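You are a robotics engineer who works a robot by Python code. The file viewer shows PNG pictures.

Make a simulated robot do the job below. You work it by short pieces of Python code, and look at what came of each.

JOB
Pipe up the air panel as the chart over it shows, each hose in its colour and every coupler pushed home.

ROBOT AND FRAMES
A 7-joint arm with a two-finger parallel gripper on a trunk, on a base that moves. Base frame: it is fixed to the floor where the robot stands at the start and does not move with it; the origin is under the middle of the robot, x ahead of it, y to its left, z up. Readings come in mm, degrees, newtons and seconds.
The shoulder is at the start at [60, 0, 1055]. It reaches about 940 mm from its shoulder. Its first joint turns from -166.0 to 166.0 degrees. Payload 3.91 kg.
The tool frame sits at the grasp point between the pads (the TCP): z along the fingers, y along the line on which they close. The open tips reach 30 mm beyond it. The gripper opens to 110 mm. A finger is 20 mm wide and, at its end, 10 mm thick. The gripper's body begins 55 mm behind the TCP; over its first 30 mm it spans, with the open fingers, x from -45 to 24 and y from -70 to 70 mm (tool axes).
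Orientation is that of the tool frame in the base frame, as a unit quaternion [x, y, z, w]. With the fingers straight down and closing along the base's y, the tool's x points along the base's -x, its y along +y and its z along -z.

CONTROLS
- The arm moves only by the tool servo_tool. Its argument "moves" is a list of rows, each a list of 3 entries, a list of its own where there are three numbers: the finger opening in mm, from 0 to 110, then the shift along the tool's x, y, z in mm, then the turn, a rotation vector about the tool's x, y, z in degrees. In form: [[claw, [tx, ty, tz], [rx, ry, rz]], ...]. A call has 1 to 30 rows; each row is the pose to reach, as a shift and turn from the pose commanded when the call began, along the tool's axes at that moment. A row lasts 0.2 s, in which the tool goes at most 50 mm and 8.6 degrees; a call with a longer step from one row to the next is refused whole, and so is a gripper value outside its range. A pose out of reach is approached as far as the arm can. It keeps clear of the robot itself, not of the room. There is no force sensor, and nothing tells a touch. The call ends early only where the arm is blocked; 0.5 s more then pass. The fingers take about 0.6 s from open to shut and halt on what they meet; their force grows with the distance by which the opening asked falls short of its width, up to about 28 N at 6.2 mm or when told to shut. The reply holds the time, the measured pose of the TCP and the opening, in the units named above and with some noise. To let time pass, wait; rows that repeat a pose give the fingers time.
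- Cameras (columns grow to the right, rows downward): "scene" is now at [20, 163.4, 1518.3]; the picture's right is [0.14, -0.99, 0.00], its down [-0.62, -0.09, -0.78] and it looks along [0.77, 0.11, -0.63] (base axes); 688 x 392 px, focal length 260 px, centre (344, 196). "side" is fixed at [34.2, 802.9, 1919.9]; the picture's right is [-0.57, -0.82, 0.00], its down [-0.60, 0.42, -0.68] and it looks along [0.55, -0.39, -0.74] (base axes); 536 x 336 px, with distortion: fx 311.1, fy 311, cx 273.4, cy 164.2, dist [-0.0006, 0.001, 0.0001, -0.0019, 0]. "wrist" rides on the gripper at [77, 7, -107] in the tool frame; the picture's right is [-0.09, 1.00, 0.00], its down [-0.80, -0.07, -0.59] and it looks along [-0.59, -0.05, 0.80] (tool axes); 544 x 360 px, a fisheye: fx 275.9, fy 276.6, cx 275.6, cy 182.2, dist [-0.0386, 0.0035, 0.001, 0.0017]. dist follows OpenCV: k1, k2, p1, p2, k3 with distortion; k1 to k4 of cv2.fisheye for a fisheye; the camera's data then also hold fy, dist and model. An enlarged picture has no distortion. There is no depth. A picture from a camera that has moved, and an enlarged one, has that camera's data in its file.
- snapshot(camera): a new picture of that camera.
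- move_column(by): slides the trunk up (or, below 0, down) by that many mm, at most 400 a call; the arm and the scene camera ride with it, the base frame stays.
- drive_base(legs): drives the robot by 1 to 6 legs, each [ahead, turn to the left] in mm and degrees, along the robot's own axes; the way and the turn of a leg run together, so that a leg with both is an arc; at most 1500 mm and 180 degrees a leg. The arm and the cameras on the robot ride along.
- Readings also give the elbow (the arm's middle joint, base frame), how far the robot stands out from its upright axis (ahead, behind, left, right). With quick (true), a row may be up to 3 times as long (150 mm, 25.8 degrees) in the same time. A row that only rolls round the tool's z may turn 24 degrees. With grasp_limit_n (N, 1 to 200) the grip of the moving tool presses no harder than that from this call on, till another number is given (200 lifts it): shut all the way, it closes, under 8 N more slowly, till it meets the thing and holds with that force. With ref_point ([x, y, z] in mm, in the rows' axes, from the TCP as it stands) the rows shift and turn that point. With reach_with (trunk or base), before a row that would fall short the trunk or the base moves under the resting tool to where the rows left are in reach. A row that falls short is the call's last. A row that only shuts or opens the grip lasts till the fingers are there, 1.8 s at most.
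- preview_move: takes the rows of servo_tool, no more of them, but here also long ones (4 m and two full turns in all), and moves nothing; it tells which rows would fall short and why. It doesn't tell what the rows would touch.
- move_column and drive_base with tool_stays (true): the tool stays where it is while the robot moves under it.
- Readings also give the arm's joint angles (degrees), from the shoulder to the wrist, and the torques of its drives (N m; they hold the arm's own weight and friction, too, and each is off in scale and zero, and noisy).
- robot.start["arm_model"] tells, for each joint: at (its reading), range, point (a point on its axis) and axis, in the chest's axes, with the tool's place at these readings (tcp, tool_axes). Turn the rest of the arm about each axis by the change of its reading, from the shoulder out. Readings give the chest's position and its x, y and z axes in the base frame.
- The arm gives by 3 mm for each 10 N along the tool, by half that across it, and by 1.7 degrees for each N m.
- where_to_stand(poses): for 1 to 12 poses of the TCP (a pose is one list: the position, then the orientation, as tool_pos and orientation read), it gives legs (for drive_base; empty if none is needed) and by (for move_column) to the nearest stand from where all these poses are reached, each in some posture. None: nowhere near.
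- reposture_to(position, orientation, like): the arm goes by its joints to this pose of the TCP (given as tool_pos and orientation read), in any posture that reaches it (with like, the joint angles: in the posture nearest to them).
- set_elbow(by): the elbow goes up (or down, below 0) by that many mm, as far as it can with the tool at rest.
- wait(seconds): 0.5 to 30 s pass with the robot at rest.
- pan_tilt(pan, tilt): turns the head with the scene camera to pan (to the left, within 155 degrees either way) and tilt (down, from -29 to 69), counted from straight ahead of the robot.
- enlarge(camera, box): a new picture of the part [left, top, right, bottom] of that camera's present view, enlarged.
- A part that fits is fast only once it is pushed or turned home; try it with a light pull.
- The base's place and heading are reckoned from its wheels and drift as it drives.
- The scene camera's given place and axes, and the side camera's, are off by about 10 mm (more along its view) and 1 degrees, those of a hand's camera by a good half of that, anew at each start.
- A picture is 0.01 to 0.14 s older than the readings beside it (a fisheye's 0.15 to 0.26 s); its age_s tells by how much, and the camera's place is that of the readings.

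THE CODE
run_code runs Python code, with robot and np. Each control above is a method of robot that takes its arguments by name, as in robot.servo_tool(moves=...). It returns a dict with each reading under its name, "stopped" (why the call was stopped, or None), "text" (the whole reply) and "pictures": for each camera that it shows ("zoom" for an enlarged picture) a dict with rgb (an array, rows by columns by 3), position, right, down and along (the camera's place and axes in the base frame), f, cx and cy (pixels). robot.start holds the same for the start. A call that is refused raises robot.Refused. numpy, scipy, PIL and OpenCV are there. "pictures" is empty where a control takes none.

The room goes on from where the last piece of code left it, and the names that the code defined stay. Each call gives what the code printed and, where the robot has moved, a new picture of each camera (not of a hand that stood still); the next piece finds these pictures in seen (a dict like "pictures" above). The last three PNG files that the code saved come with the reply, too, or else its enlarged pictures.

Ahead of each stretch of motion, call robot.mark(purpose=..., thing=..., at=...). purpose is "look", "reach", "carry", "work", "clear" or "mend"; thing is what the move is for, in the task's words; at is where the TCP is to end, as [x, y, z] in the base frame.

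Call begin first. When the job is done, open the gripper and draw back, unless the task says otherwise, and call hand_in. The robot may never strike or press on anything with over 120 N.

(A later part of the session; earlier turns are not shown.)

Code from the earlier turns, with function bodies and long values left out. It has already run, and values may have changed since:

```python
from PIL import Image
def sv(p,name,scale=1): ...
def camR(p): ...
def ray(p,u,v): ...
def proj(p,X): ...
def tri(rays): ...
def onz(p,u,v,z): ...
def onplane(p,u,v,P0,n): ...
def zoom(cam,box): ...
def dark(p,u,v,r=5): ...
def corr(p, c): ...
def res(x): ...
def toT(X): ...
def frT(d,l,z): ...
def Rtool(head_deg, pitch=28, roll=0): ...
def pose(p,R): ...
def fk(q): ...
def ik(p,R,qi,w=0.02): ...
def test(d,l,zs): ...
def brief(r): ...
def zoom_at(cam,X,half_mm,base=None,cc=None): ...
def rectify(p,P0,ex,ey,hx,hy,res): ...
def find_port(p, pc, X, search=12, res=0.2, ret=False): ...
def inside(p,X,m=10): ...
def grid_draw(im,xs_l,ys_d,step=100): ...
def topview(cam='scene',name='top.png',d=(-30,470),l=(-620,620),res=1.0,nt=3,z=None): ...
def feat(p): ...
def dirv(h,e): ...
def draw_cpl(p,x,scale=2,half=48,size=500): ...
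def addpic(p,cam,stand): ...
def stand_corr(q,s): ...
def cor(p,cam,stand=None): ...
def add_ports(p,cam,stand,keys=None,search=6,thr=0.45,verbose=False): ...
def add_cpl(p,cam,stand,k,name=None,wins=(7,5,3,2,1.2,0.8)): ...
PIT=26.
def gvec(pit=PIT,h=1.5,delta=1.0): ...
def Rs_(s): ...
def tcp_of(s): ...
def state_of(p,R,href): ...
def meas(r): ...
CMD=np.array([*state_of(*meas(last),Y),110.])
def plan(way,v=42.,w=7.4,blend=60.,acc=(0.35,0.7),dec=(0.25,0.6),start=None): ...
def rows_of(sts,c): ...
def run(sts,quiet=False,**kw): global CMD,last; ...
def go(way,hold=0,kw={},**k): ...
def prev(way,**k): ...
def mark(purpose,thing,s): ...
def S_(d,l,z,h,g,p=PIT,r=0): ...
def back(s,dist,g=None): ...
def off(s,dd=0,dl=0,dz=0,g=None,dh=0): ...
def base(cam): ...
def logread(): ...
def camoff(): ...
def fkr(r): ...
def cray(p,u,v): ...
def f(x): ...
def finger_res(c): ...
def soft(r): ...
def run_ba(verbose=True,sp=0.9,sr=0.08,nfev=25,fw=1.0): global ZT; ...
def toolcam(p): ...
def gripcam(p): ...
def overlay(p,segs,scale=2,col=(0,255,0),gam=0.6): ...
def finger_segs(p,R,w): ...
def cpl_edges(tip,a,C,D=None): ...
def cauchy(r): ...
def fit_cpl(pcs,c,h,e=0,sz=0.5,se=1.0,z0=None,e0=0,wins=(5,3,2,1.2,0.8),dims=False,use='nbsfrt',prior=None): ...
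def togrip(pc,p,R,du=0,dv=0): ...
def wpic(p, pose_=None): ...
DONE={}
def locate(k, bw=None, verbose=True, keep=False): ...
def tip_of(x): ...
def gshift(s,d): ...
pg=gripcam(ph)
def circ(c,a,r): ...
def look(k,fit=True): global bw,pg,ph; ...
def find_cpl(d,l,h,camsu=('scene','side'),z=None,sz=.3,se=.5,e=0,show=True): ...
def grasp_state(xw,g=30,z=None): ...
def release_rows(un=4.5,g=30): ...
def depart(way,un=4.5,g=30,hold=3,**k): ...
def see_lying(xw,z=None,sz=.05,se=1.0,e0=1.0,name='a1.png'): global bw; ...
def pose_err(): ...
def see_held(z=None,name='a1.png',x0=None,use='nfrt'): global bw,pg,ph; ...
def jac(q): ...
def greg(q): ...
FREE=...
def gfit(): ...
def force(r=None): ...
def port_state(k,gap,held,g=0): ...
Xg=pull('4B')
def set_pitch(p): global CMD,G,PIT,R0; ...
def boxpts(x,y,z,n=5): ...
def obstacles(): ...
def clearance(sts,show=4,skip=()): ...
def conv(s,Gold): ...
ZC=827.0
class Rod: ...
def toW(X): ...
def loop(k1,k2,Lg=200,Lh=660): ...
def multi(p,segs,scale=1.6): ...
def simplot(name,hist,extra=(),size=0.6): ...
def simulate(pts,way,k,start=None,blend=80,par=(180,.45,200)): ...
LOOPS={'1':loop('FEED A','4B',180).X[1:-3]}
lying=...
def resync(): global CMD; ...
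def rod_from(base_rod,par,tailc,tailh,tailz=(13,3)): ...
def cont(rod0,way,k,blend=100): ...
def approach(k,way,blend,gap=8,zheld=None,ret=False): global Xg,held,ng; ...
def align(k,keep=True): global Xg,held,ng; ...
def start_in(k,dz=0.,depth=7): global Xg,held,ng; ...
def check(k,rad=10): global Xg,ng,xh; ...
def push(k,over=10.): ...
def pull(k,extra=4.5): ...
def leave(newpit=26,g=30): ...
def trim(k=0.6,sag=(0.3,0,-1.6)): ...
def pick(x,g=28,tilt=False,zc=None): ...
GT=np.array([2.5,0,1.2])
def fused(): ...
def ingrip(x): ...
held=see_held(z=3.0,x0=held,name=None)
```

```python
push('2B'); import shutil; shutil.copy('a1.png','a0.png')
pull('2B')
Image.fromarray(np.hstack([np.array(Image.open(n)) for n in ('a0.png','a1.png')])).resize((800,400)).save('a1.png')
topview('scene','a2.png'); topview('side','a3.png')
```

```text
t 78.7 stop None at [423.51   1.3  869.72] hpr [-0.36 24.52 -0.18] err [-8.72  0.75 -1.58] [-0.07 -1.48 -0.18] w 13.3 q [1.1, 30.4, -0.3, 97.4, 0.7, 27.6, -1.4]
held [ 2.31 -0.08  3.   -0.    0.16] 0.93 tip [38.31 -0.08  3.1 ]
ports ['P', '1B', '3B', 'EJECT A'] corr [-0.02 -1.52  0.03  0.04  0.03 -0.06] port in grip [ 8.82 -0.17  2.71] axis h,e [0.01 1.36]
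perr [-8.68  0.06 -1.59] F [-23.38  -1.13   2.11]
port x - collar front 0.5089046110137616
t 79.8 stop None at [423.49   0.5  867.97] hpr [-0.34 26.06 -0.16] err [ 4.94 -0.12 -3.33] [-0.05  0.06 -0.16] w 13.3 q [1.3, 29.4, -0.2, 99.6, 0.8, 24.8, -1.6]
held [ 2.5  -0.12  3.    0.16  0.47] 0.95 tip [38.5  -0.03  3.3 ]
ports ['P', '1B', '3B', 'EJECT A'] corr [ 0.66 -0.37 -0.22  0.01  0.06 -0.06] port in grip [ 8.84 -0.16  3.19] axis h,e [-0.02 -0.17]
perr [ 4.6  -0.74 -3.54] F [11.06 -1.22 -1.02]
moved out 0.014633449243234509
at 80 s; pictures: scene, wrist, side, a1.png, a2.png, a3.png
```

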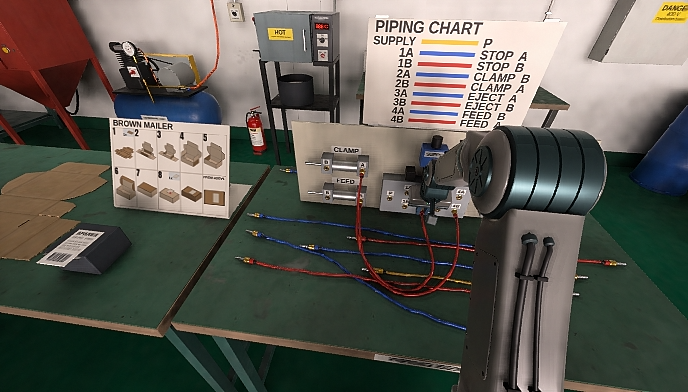

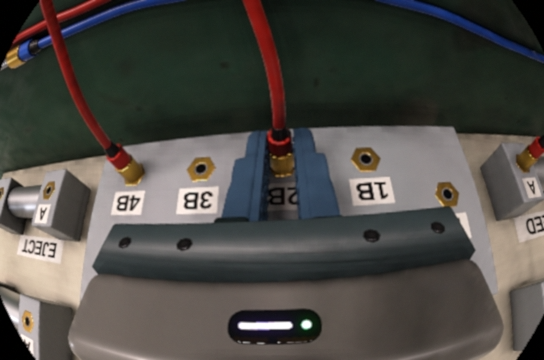

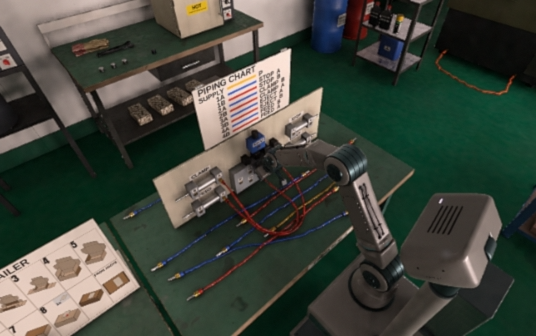

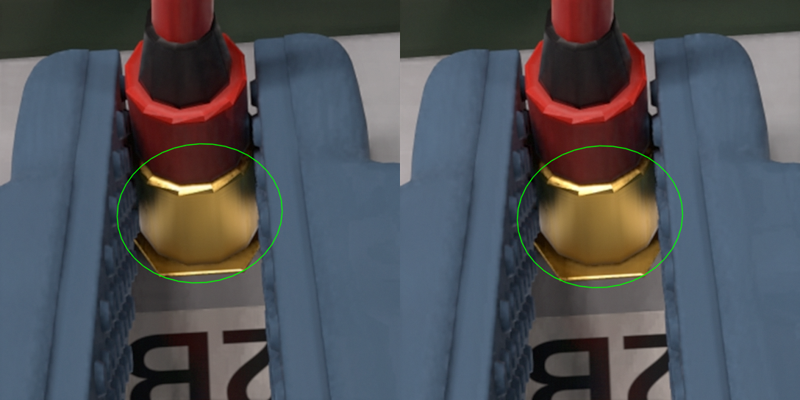

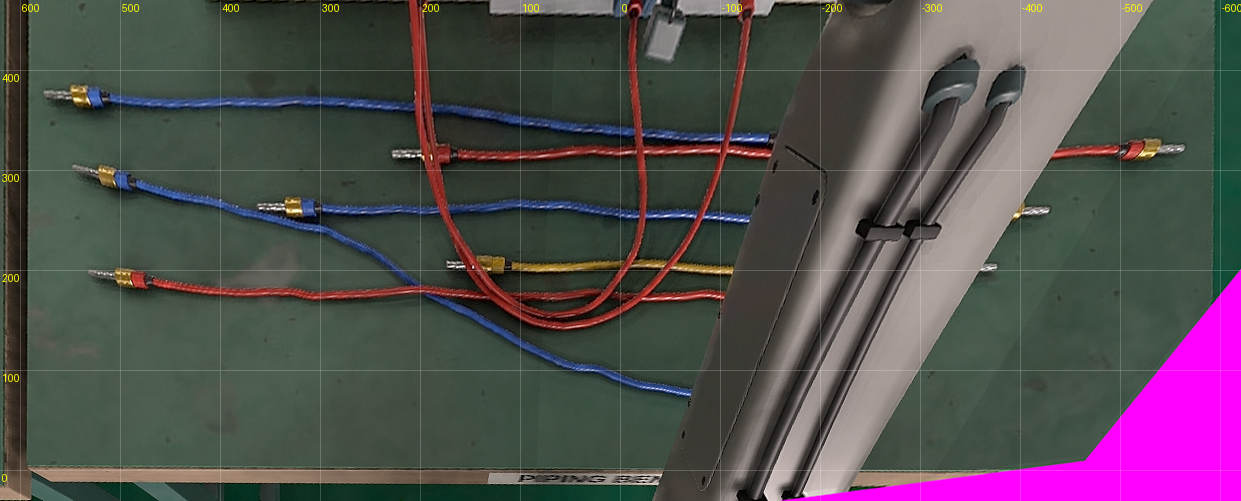

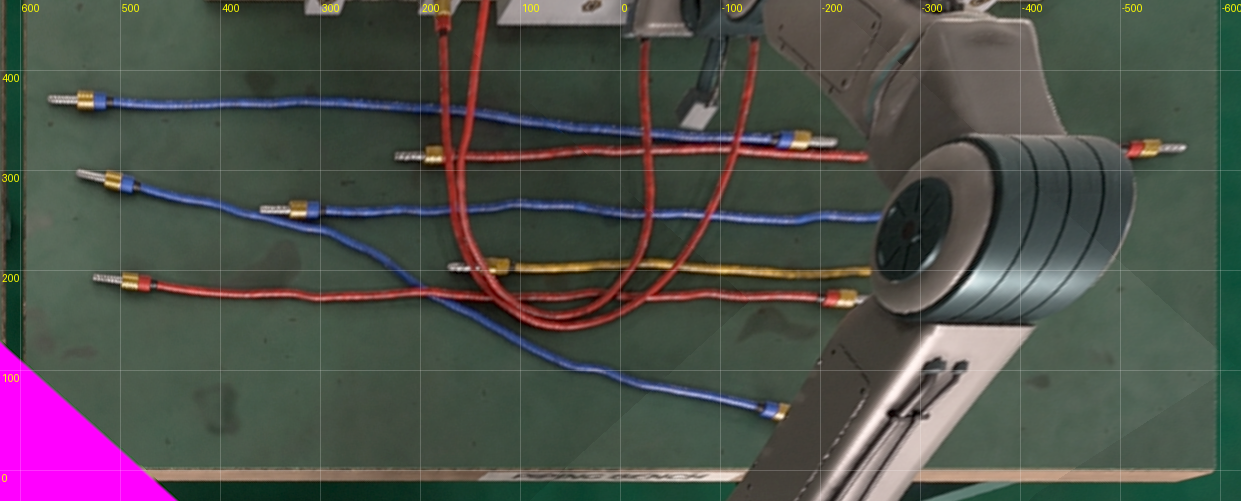

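```python
DONE['2B']='red'; LOOPS['2']=loop('CLAMP A','2B',150).X[1:-3]
xw=find_cpl(372,540,88)
PAR=((150,.35,80),(150,.6,80),(170,.3,150))
b1pts=[(371,510,7),(368,300,4),(345,100,4),(333,-148,7)]
s0=grasp_state(xw); HS=[]
for way in ([off(s0,-25,-10,70,dh=-5),S_(320,350,920,25,0)],[off(s0,-25,-10,70),S_(220,380,980,50,0)],[off(s0,-25,-10,90),S_(300,330,1050,40,0)]):
    HS.append([simulate(b1pts,way,'FEED B',start=s0,blend=[50,80,20,20],par=p) for p in PAR][0])
simplot('a2.png',HS,list(LOOPS.values())+lying[:-1])
```

```text
coupler [371.78 538.03 825.55] h 87.2 e 0.2 q 0.72
17 tail (array([ 376., -268.,    7.]), -66)
17 tail (array([ 353., -261.,    7.]), -98)
17 tail (array([ 357., -255.,    7.]), -58)
19 tail (array([ 397., -250.,    7.]), -59)
19 tail (array([ 368., -248.,    7.]), -90)
19 tail (array([ 363., -243.,    7.]), -54)
19 tail (array([ 390., -254.,    7.]), -61)
19 tail (array([ 367., -243.,    7.]), -88)
19 tail (array([ 362., -248.,    7.]), -56)
at 80 s; pictures: a1.png, a2.png
```

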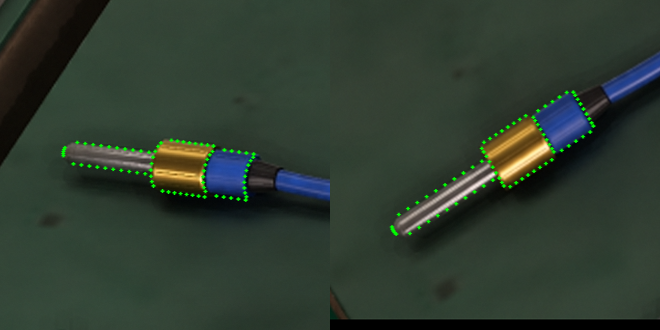

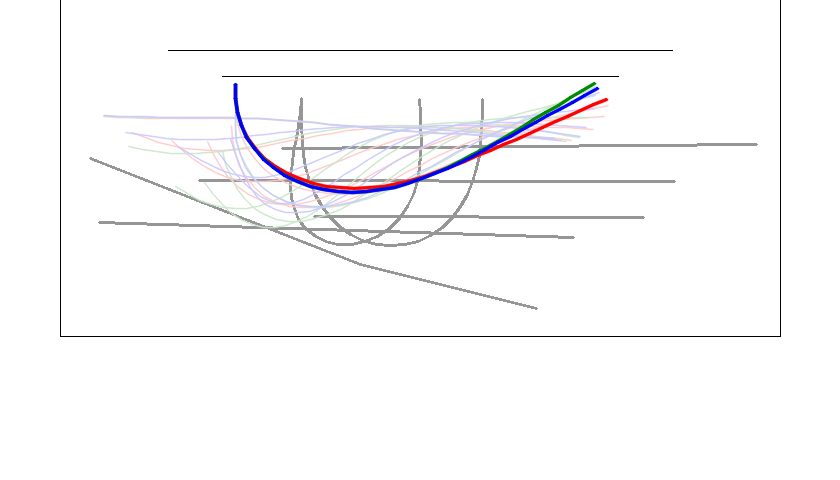

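```python
def reach(xw,way,blend,thing,newpit=26,roll=0,g=30,zc=None,preview=True,dry=False,tilt=0):
    rr,a=leave(newpit); s=np.array([*xw[:3],xw[3],PIT+tilt,roll,g],float); s[2]=ZC if zc is None else zc
    tgt=gshift(s,-GT); pre=back(tgt,42,g); ab=back(tgt,110,g)
    sts=plan([a]+way(a)+[ab,pre],start=rr[-1],blend=[25]+list(blend)+[50]); clearance(list(sts[3:])+[tgt],4)
    if preview:
        al=list(sts[::max(1,len(sts)//20)])+[pre,tgt]; t=robot.preview_move(moves=rows_of(al,CMD))['text']; print(t[:300])
        if 'every row' not in t: return None
    if dry: return
    mark('reach',thing,tgt); r=run(rr+list(sts)+[pre]*3); FREE.append((r['joint angles'],r['joint torques'])); trim(.4); return r
GT=np.array([2.8,0,0.5])
r=reach(xw,lambda a:[off(a,dd=-75,dz=130,dl=20,dh=5),S_(290,330,1030,55,30)],[70,90],'rear blue hose, left coupler',roll=-3,g=27)
if r: x=see_lying(xw)
```

```text
clear [((32.5, 17), ('wrist', 'rodCLAMP B')), ((33.3, 14), ('body', 'rodCLAMP B')), ((47.2, 15), ('body', 'panel')), ((48.3, 17), ('wrist', 'panel'))] of 18
every row is in reach
t 84.9 stop None at [368.51 516.65 862.06] hpr [87.16 26.23 -3.  ] err [-0.28 -0.3  -2.14] [-0.01  0.23  0.  ] w 27.7 q [-25.2, 57.7, 25.0, 51.4, -3.2, 54.2, -50.6]
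trim [-0.94 -0.53 -1.   -0.    0.19 -0.06]
seen [371.23 537.77 827.  ] h 88.0 e 0.5 q 0.95 shift [-0.55 -0.26  1.45]
at 85 s; pictures: scene, wrist, side, a1.png
```

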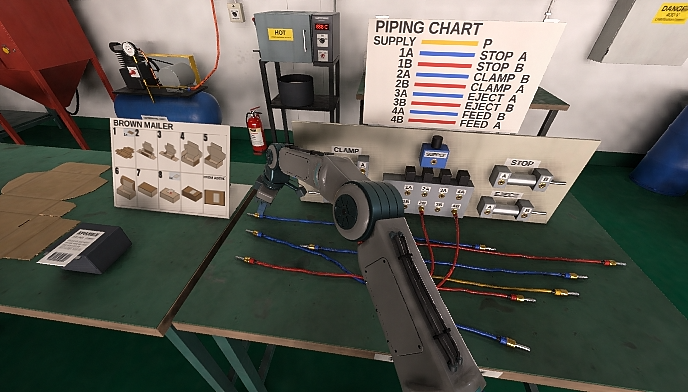

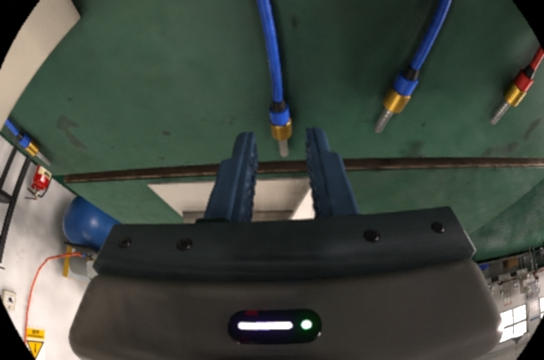

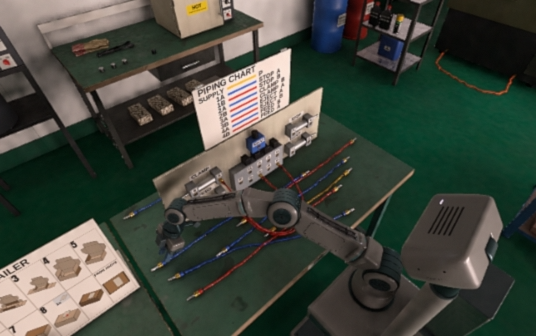

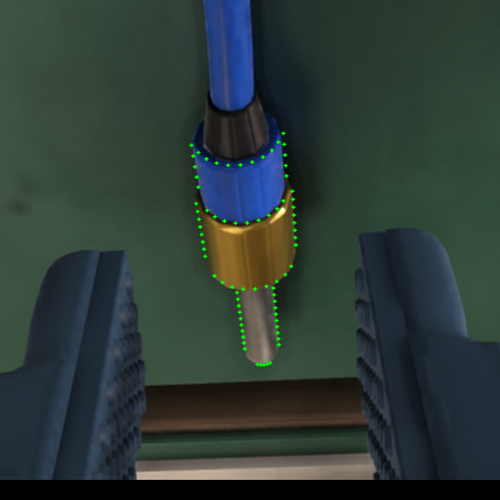

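```python
def held_by_side(x,cams_=('side',),use='nft'):
    p,R=fused(); pcs=[togrip(cor(zoom_at(c,x[:3],45),c),p,R) for c in cams_]
    xx,q=fit_cpl([pg]+pcs,held[:3],held[3],held[4],e0=held[4],sz=4,se=3,use=['nfrt']+[use]*len(pcs),wins=(2,1.2,.8)); print('two-view',xx,round(q,2))
    Image.fromarray(np.hstack([draw_cpl(k,xx,size=400,half=32) for k in [pg]+pcs])).save('a1.png'); return xx
r=pick(x,g=26); held=see_held(z=min(ingrip(x)[2],1.6)); xx=held_by_side(x)
```

```text
t 87.1 stop None at [370.4  533.67 826.51] hpr [88.11 26.07 -2.88] err [-0.91 -1.45  0.71] [0.09 0.07 0.12] w 13.9 q [-27.2, 62.8, 24.7, 46.9, -3.8, 53.7, -51.4]
held [3.98 0.24 1.03 0.22 0.82] 1.0 tip [39.97  0.37  1.54]
two-view [5.15 0.21 0.38 0.18 0.96] 0.93
at 87 s; pictures: scene, wrist, side, a1.png
```

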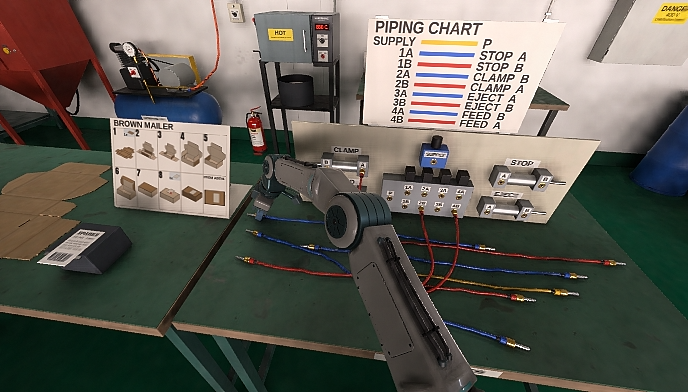

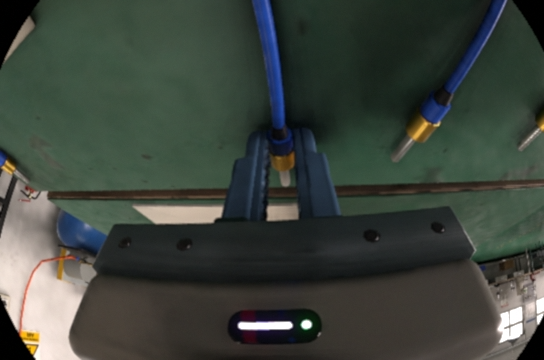

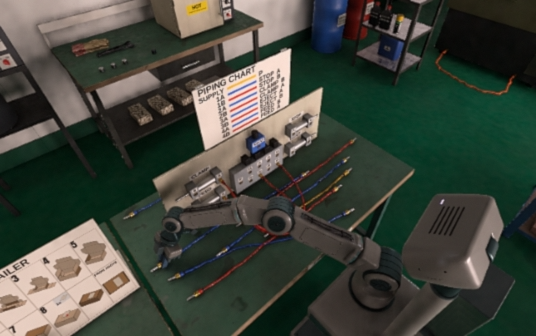

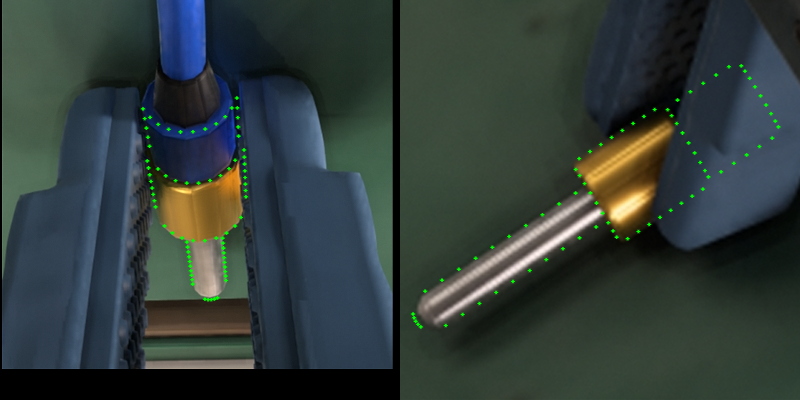

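```python
held=(held+xx)/2
mark('carry','blue hose to FEED B',port_state('FEED B',0,held))
u=off(CMD,-28,-12,70,dh=-6); u[5]=0
approach('FEED B',[u,S_(320,350,925,25,0)],[50,70])
topview('side','a2.png')
```

```text
clear [((44.1, 13), ('finger', 'blkFEED B')), ((46.0, 13), ('finger', 'barrelFEED B')), ((49.0, 13), ('bulge', 'blkCLAMP B'))] of 14
t 90.8 stop None at [384.79 306.78 876.44] hpr [-0.09 26.28 -0.11] err [ 0.75 -0.65 -2.04] [ 0.2   0.28 -0.11] w 13.9 q [-42.7, 35.8, -16.5, 88.3, -6.8, 34.5, 36.4]
held [3.98 0.09 0.71 0.97 1.  ] 0.97 tip [39.97  0.7   1.34]
ports ['FEED B', '1B'] corr [-0.05 -0.1  -0.12  0.   -0.01  0.  ] port in grip [48.89  1.42  2.4 ] axis h,e [-0.14 -0.31]
port - tip [8.93 0.72 1.07] perr [ 0.58 -0.85 -2.36]
at 92 s; pictures: scene, wrist, side, a1.png, a2.png
```

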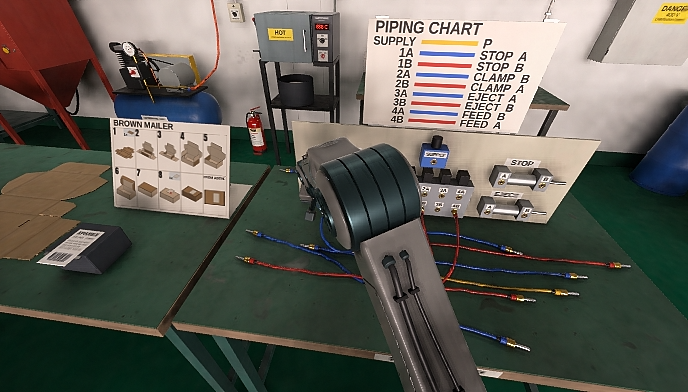

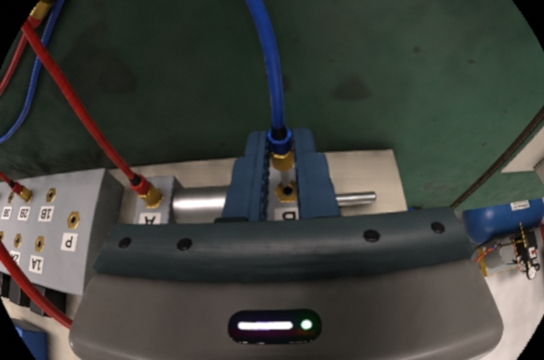

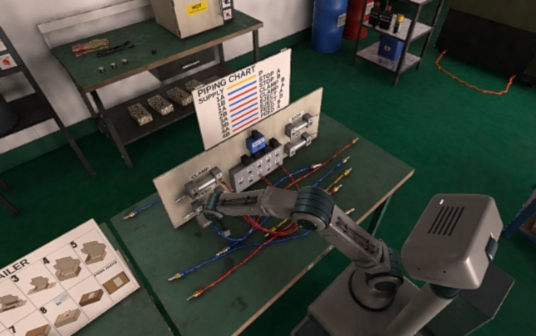

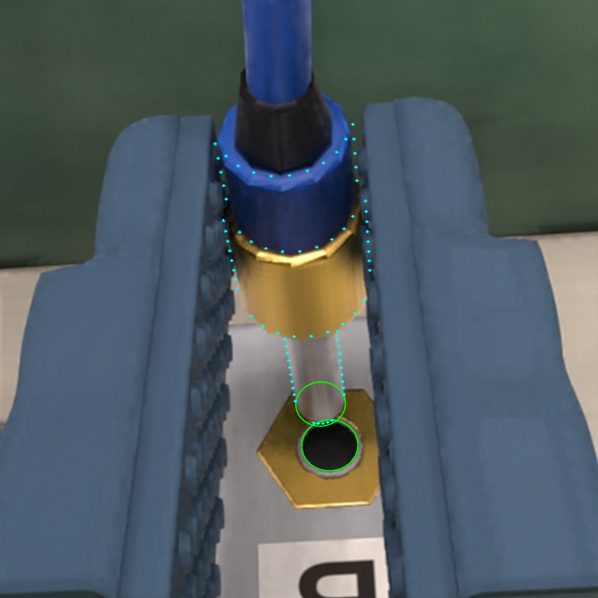

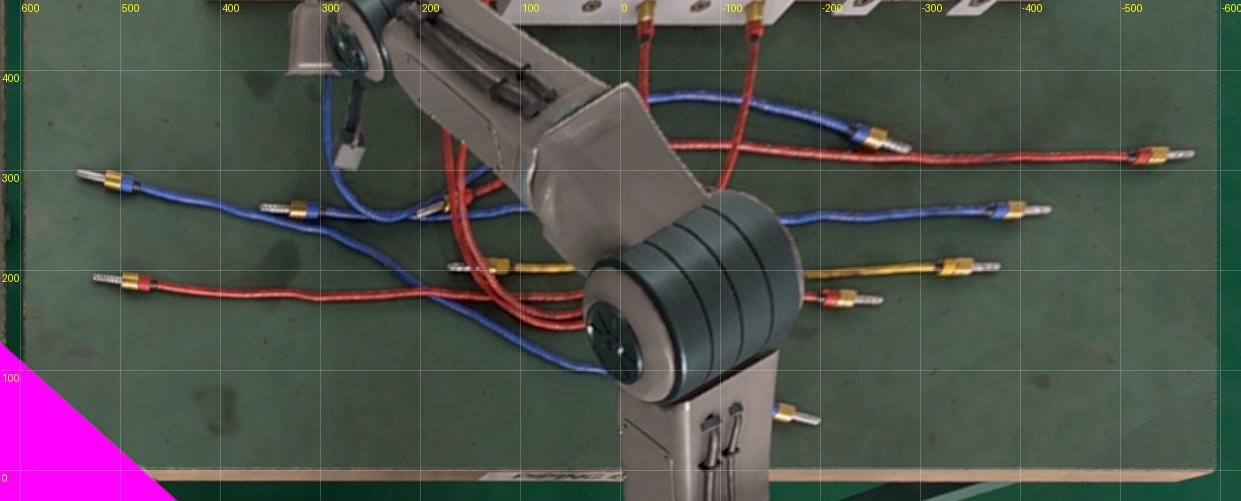

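```python
def insert(k,dz=0.,over=10.):
    mark('work','push the coupler into '+k,port_state(k,-30,held)); d=Xg-tip_of(held); rem=Xg[0]-(held[0]+6.5)
    ss=[gshift(CMD,[a,d[1],d[2]+dz]) for a in (d[0]-6,d[0]-2.5,d[0]+1,d[0]+5,d[0]+11,d[0]+19,rem-2,rem+over*.45,rem+over*.85,rem+over,rem+over,rem+over)]
    r=run(ss); check(k); gap=Xg[0]-(xh[0]+6); print('port x - collar front',gap); return gap
def pull2(k):
    shutil.copy('a1.png','a0.png'); pull(k)
    Image.fromarray(np.hstack([np.array(Image.open(n)) for n in ('a0.png','a1.png')])).resize((800,400)).save('a1.png')
gap=insert('FEED B')
if abs(gap)<2: pull2('FEED B')
topview('scene','a2.png',d=(150,470),l=(-450,100),res=.6,nt=2)
```

```text
t 94.3 stop None at [425.87 309.29 877.95] hpr [-0.42 24.96 -0.43] err [-6.59  1.39 -1.6 ] [-0.13 -1.04 -0.43] w 13.0 q [-38.0, 41.4, -14.2, 77.1, -4.9, 40.7, 32.8]
held [4.23 0.2  0.71 0.59 2.22] 0.94 tip [40.2   0.57  2.1 ]
ports ['P', '1B'] corr [-0.46 -0.6  -0.34  0.01 -0.02  0.02] port in grip [8.66 0.11 0.22] axis h,e [0.22 0.87]
perr [-7.25  0.26 -0.48] F [-18.95  -6.23   3.47]
port x - collar front -1.5653489402921448
t 95.4 stop None at [425.84 307.74 877.98] hpr [-0.18 26.76 -0.  ] err [ 5.62 -0.22 -1.56] [ 0.11  0.76 -0.  ] w 12.9 q [-39.1, 40.2, -14.9, 79.7, -5.6, 37.7, 33.7]
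held [3.47 0.07 0.71 0.54 2.08] 0.93 tip [39.44  0.4   2.01]
ports ['P', '1B'] corr [-0.05 -0.25 -0.37  0.02 -0.04  0.01] port in grip [ 8.25  0.14 -0.08] axis h,e [-0.01 -0.72]
perr [ 5.25 -0.2  -0.73] F [10.78  1.16  1.35]
moved out -0.4109112615935544
at 95 s; pictures: scene, wrist, side, a0.png, a1.png, a2.png
```

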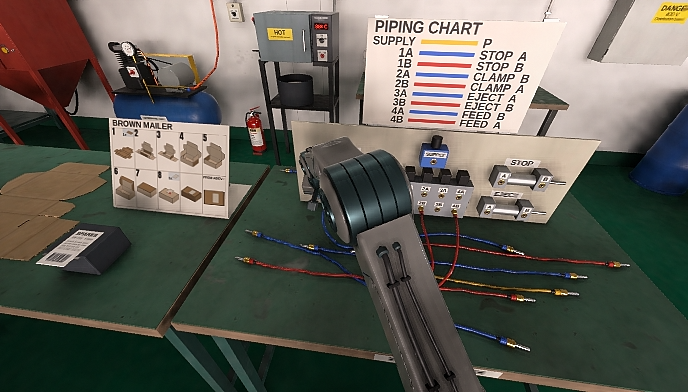

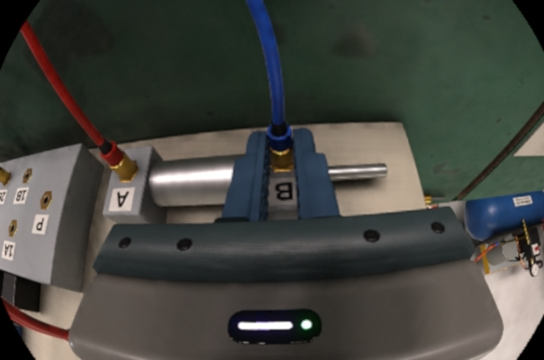

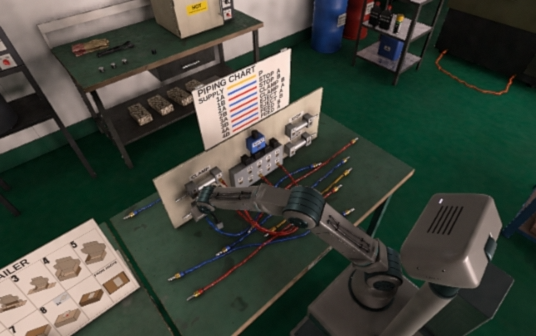

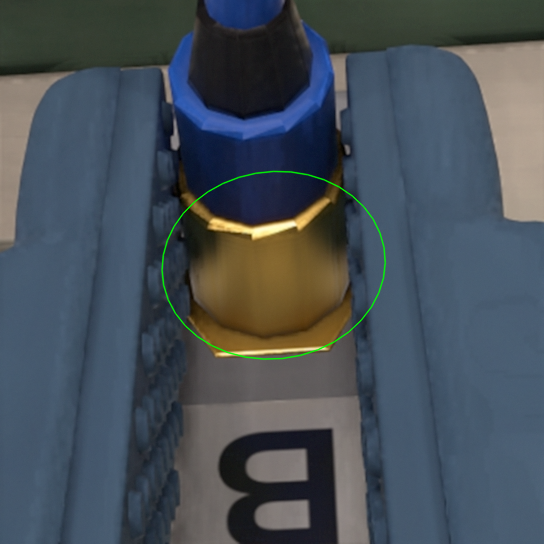

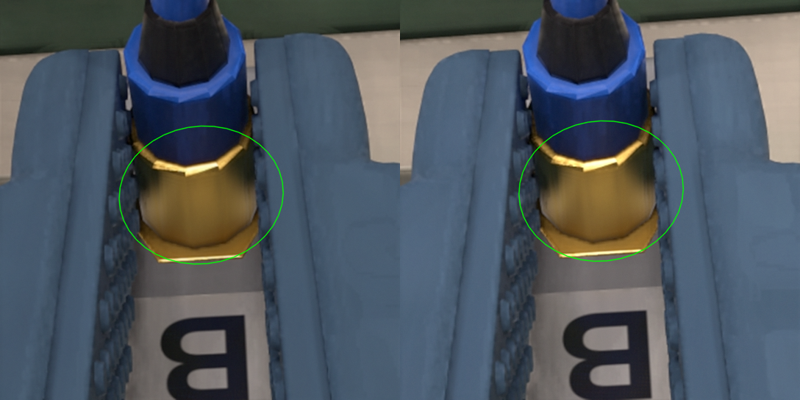

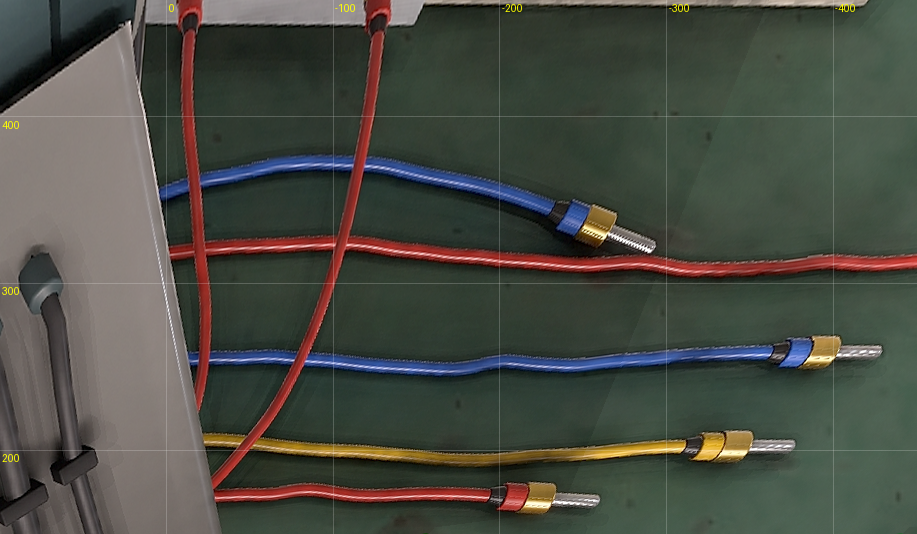

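```python
DONE['FEED B']='blue'
xw=find_cpl(334,-258,-109)
for ro in (0,4,7):
    s=grasp_state(xw,22); s[5]=ro; clearance([s])
```

```text
coupler [ 332.2  -257.44  825.86] h -111.5 e 0.3 q 0.79
clear [((-3.9, 0), ('wrist', 'blkSTOP A')), ((4.3, 0), ('body', 'blkEJECT A')), ((7.9, 0), ('wrist', 'barrelSTOP B')), ((11.0, 0), ('body', 'barrelEJECT B'))] of 1
clear [((6.1, 0), ('wrist', 'blkSTOP A')), ((11.0, 0), ('body', 'blkEJECT A')), ((13.3, 0), ('cam', 'cpl4B')), ((16.2, 0), ('body', 'barrelEJECT B'))] of 1
clear [((13.4, 0), ('cam', 'cpl4B')), ((15.8, 0), ('body', 'blkEJECT A')), ((15.8, 0), ('wrist', 'blkSTOP A')), ((20.6, 0), ('body', 'barrelEJECT B'))] of 1
at 95 s; pictures: a1.png
```

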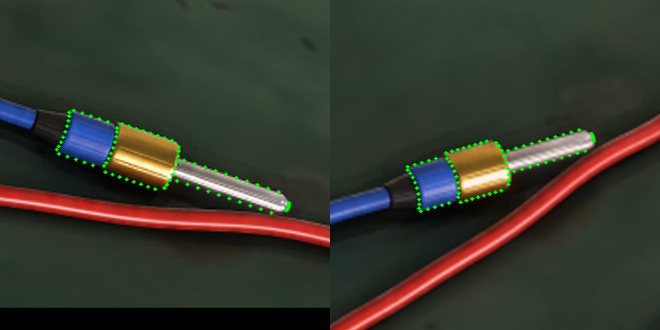

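```python
def hose_clear(sts,loops=None,show=3):
    res={}
    for i,s in enumerate(sts):
        t,R=tcp_of(s),Rs_(s); w=max(s[6],13.4)/2+14
        for ln,X in (loops or LOOPS).items():
            Xw=toW(X); Xw=np.vstack([Xw,(Xw[1:]+Xw[:-1])/2]); P=(Xw-t)@R
            for hn,b in (('finger',((-10,10),(-w,w),(-55,30))),('body',((-25,25),(-70,70),(-112,-55))),('cam',((55,100),(-14,28),(-132,-85))),('flange',((-50,50),(-50,50),(-260,-112)))):
                b=np.array(b); dd=np.maximum(b[:,0]-P,P-b[:,1]); d=(np.linalg.norm(np.maximum(dd,0),axis=1)+np.minimum(dd.max(1),0)).min()-3
                if d<res.get((hn,ln),(1e9,))[0]: res[(hn,ln)]=(round(float(d),1),i)
    print('hoses',sorted([(v,k) for k,v in res.items()])[:show])
def reach(xw,way,blend,thing,newpit=26,roll=0,g=30,zc=None,preview=True,dry=False,tilt=0,abo=(0,0,0),preo=(0,0,0)):
    rr,a=leave(newpit); s=np.array([*xw[:3],xw[3],PIT+tilt,roll,g],float); s[2]=ZC if zc is None else zc
    tgt=gshift(s,-GT); pre=off(back(tgt,42,g),*preo); ab=off(back(tgt,110,g),*abo)
    sts=plan([a]+way(a)+[ab,pre],start=rr[-1],blend=[25]+list(blend)+[50]); clearance(list(sts[3:])+[tgt],4); hose_clear(list(sts)+[tgt])
    if preview:
        al=list(sts[::max(1,len(sts)//20)])+[pre,tgt]; t=robot.preview_move(moves=rows_of(al,CMD))['text']; print(t[:300])
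        if 'every row' not in t: return None
    if dry: return
    mark('reach',thing,tgt); r=run(rr+list(sts)+[pre]*3); FREE.append((r['joint angles'],r['joint torques'])); trim(.4); return r
GT=np.array([2.5,0,0.0])
args=(xw,lambda a:[S_(320,305,1040,-8,28),S_(280,0,1040,-60,24)],[70,120],'other end of the blue hose'); kw=dict(roll=5,g=21,abo=(-45,0,0),preo=(-8,0,0))
r=reach(*args,**kw)
if r: x=see_lying(xw)
```

```text
clear [((9.0, 19), ('wrist', 'blkSTOP A')), ((13.1, 19), ('body', 'blkEJECT A')), ((13.9, 19), ('cam', 'cpl4B')), ((15.1, 18), ('body', 'blkSTOP A'))] of 20
hoses [((15.1, 22), ('cam', '1')), ((30.9, 0), ('body', '2')), ((55.3, 0), ('flange', '2'))]
every row is in reach
t 101.0 stop None at [ 330.69 -236.15  862.1 ] hpr [-111.6    25.84    4.93] err [ 1.88  0.63 -2.51] [-0.08 -0.16 -0.07] w 21.5 q [-12.7, 44.5, -43.1, 86.6, 3.3, 53.7, 91.2]
trim [ 1.08  1.01 -0.64 -0.13 -0.16 -0.1 ]
seen [ 331.2  -256.38  827.  ] h -112.4 e 0.5 q 0.95 shift [-1.    1.05  1.14]
at 101 s; pictures: scene, wrist, side, a1.png
```

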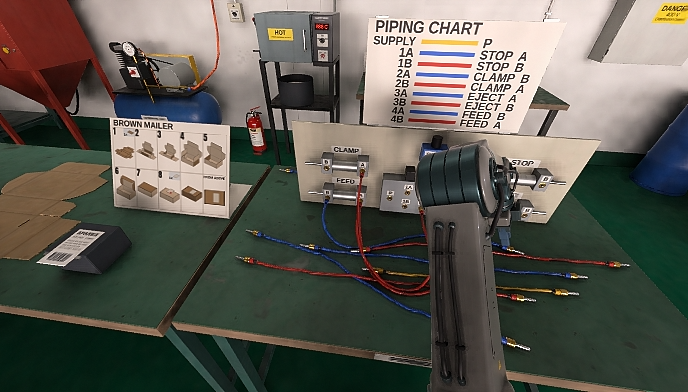

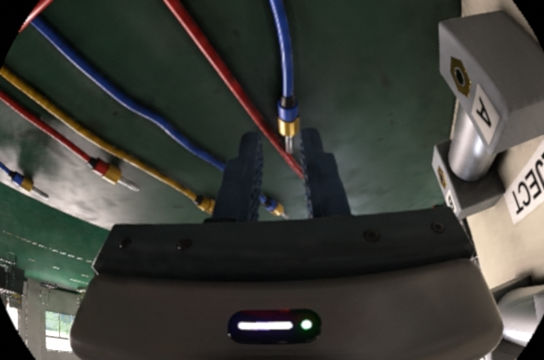

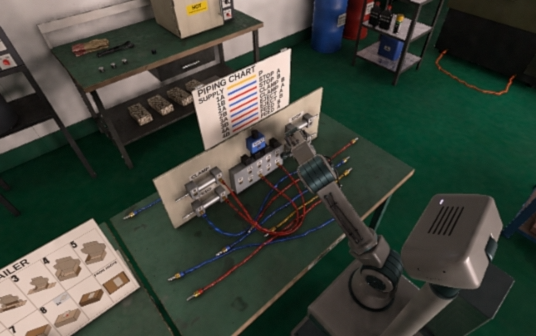

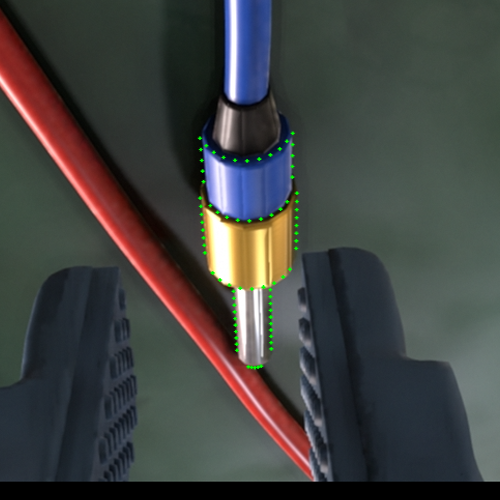

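```python
r=pick(x,g=20.5); held=see_held(z=min(ingrip(x)[2],0.6)); print(ingrip(x),force())
topview('side','a2.png',d=(100,470),l=(-350,450),res=.8,nt=2)
```

```text
t 103.1 stop None at [ 333.36 -253.68  827.83] hpr [-112.17   26.26    5.04] err [1.71 0.64 1.53] [0.26 0.26 0.04] w 13.7 q [-10.1, 48.3, -41.9, 86.1, 4.6, 50.3, 91.0]
held [ 4.92 -0.11 -0.86 -0.04  1.  ] 0.98 tip [40.91 -0.13 -0.24]
[ 3.35 -0.01 -0.86] [-0.21  0.95  5.74]
at 103 s; pictures: scene, wrist, side, a1.png, a2.png
```

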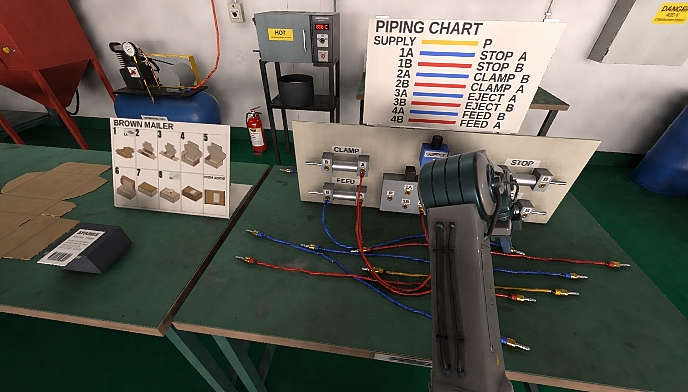

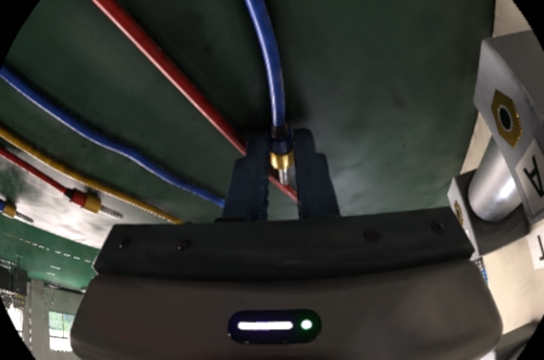

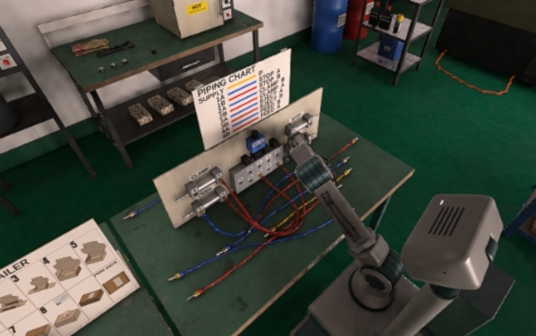

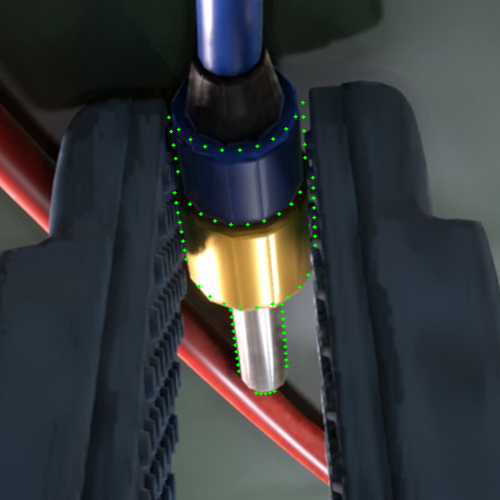

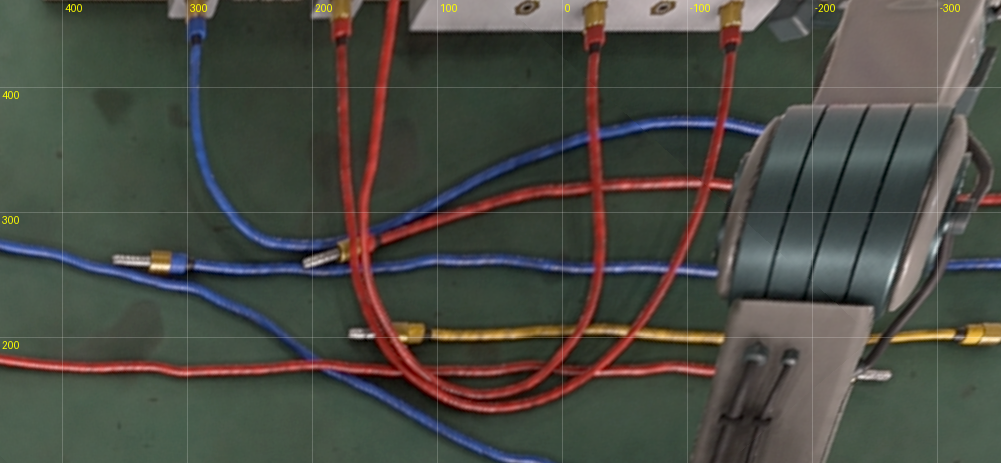

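```python
held=see_held(z=-0.5,x0=held,name=None)
mark('carry','blue hose to 4A',port_state('4A',0,held))
u=off(CMD,-25,0,45,dh=6); u[5]=2
approach('4A',[u,S_(270,-215,900,-62,0),S_(325,-130,935,-15,0)],[35,60,50])
topview('side','a2.png',d=(100,470),l=(-350,450),res=.8,nt=2)
```

```text
held [ 4.32 -0.08 -0.5  -0.05  0.82] 0.98 tip [40.32 -0.11  0.01]
clear [((31.9, 0), ('body', 'blkSTOP A')), ((37.8, 0), ('body', 'blkEJECT A')), ((40.3, 0), ('body', 'barrelSTOP B'))] of 17
t 107.4 stop None at [ 382.57 -102.51  926.09] hpr [-0.23 25.81 -0.17] err [ 0.38  0.91 -1.64] [ 0.06 -0.19 -0.17] w 13.7 q [13.4, 21.8, -0.4, 101.1, 10.9, 32.3, -21.3]
held [ 3.98 -0.07 -0.5  -0.43  1.06] 0.94 tip [39.97 -0.33  0.16]
ports ['P', '1A', '1B', '2A', '3A', '3B', '4A', 'EJECT A', 'EJECT B'] corr [-0.53 -0.17 -0.05 -0.02  0.05 -0.05] port in grip [48.68  0.17  0.63] axis h,e [-0.1  0.1]
port - tip [8.71 0.5  0.46] perr [ 0.37  0.28 -1.42]
at 107 s; pictures: scene, wrist, side, a1.png, a2.png
```

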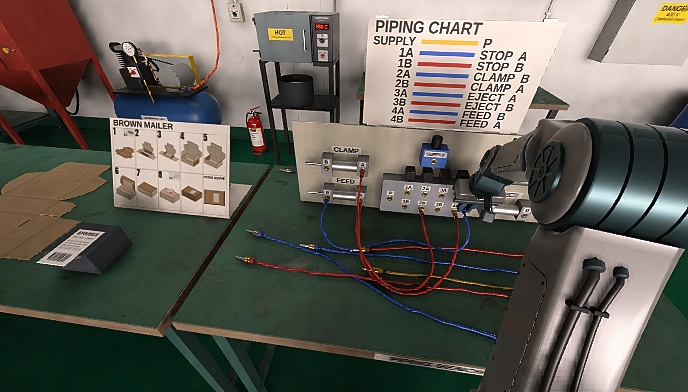

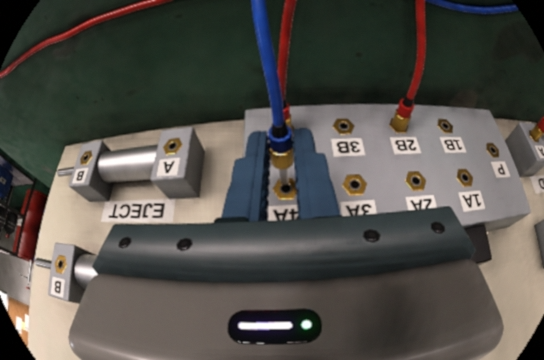

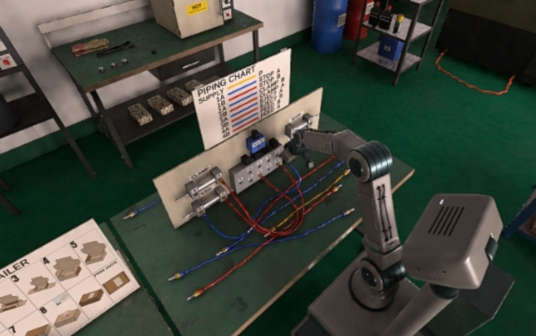

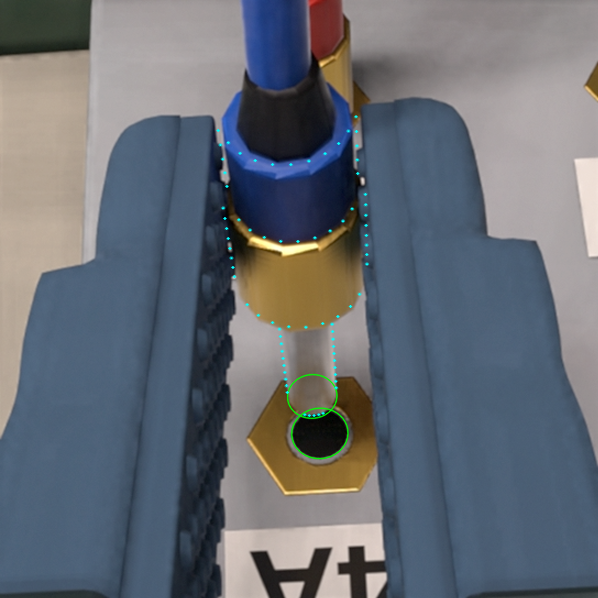

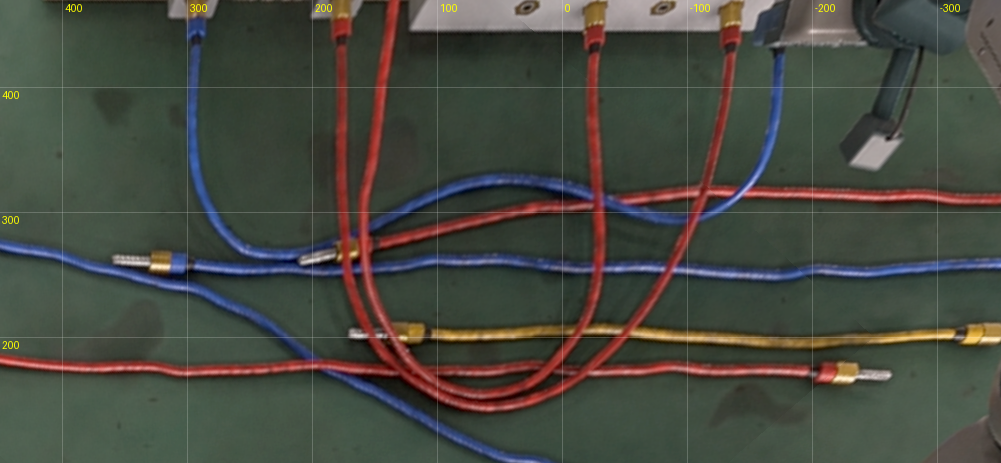

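```python
def pull2(k):
    A=np.array(Image.open('a1.png')); pull(k)
    Image.fromarray(np.hstack([A,np.array(Image.open('a1.png'))])).resize((800,400)).save('a1.png')
gap=insert('4A',over=11)
if abs(gap)<2.2: pull2('4A')
topview('side','a2.png')
```

```text
t 109.9 stop None at [ 423.7  -103.47  927.62] hpr [-0.34 24.53 -0.07] err [-7.7  -0.31 -0.58] [-0.05 -1.47 -0.07] w 13.7 q [11.5, 28.1, -1.5, 90.6, 9.3, 37.8, -18.3]
held [ 3.95  0.06 -0.5   0.42  1.4 ] 0.94 tip [39.93  0.32  0.38]
ports ['P', '1A', '1B', '2A', '3A', '3B', 'EJECT A', 'EJECT B'] corr [ 0.37 -0.51 -0.19 -0.02  0.04 -0.09] port in grip [ 8.53  0.09 -0.05] axis h,e [-0.03  1.49]
perr [-8.44 -0.93 -0.89] F [-21.48   1.27   1.95]
port x - collar front -1.4157003913049628
t 111.0 stop None at [ 424.14 -103.53  927.14] hpr [-0.37 26.63 -0.3 ] err [ 6.17 -0.43 -1.06] [-0.08  0.63 -0.3 ] w 13.7 q [12.1, 26.6, -0.9, 93.4, 10.1, 34.2, -19.3]
held [ 2.74  0.13 -0.5  -0.13  3.23] 0.97 tip [38.68  0.06  1.53]
ports ['P', '1A', '1B', '2A', '3A', '3B', 'EJECT A', 'EJECT B'] corr [ 0.05 -0.94 -0.39  0.02  0.05 -0.06] port in grip [ 8.62 -0.06 -0.16] axis h,e [ 0.04 -0.64]
perr [ 5.35 -0.6  -0.68] F [14.83 -2.79  3.8 ]
moved out 0.09173796462499695
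at 111 s; pictures: scene, wrist, side, a1.png, a2.png
```

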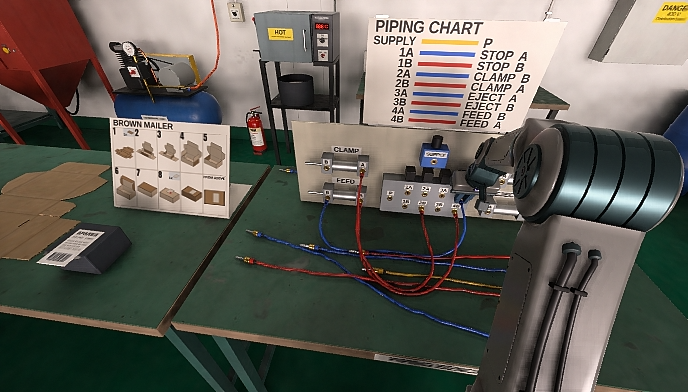

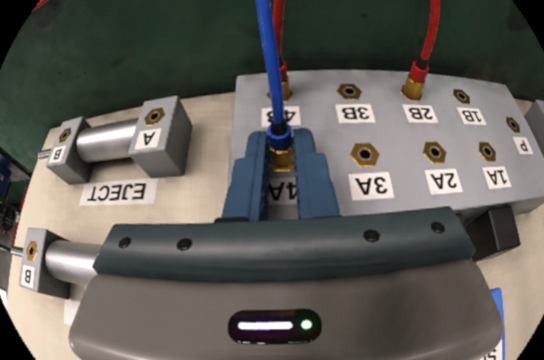

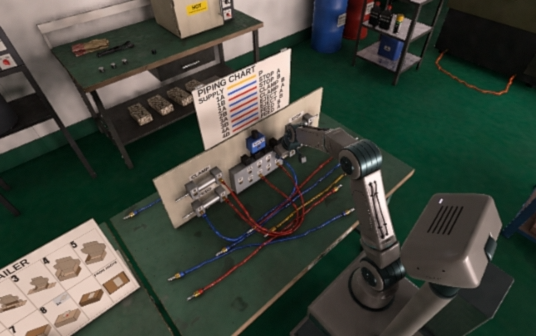

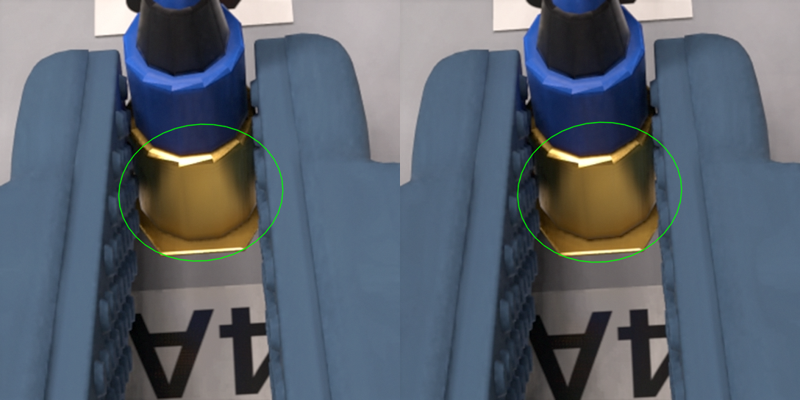

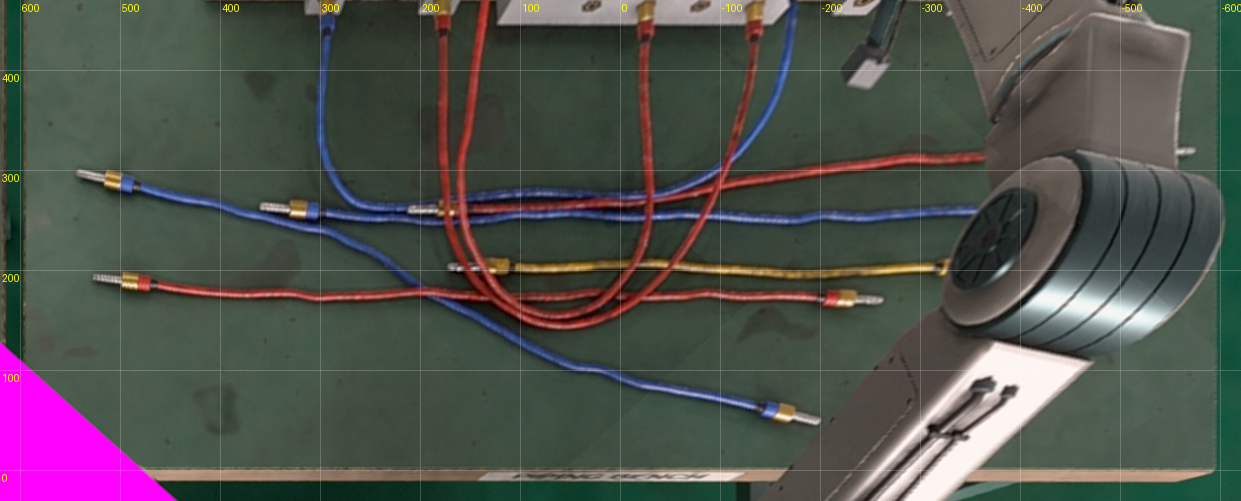

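```python
DONE['4A']='blue'; LOOPS['3']=np.array([[395,308,58],[330,312,45],[280,295,20],[260,240,4],[272,100,4],[275,-20,6],[295,-90,50],[340,-110,95],[395,-103,107]],float)
xw=find_cpl(169,-223,-93,camsu=('side',))
GT=np.array([2.3,0,0.6])
r=reach(xw,lambda a:[S_(290,-150,1000,-25,28)],[80],'front red hose, right coupler',g=27)
if r: x=see_lying(xw)
```

```text
coupler [ 169.96 -221.88  825.66] h -93.1 e 0.2 q 0.92
clear [((71.6, 0), ('finger', 'cpl4A')), ((88.4, 0), ('finger', 'coils')), ((90.3, 0), ('finger', 'manifold')), ((97.7, 0), ('body', 'supply'))] of 15
hoses [((9.2, 0), ('finger', '3')), ((47.8, 17), ('cam', '1')), ((61.8, 0), ('finger', '1'))]
every row is in reach
t 115.5 stop None at [ 171.17 -200.57  863.61] hpr [-92.92  26.19   0.19] err [ 0.11  0.63 -0.54] [0.13 0.19 0.19] w 27.3 q [-5.0, 16.1, -23.7, 124.2, -31.4, 38.3, 100.1]
trim [-0.44  0.43  0.92  0.1   0.2   0.14]
seen [ 169.46 -220.14  827.  ] h -93.7 e 0.6 q 0.86 shift [-0.5   1.73  1.34]
at 116 s; pictures: scene, wrist, side, a1.png
```

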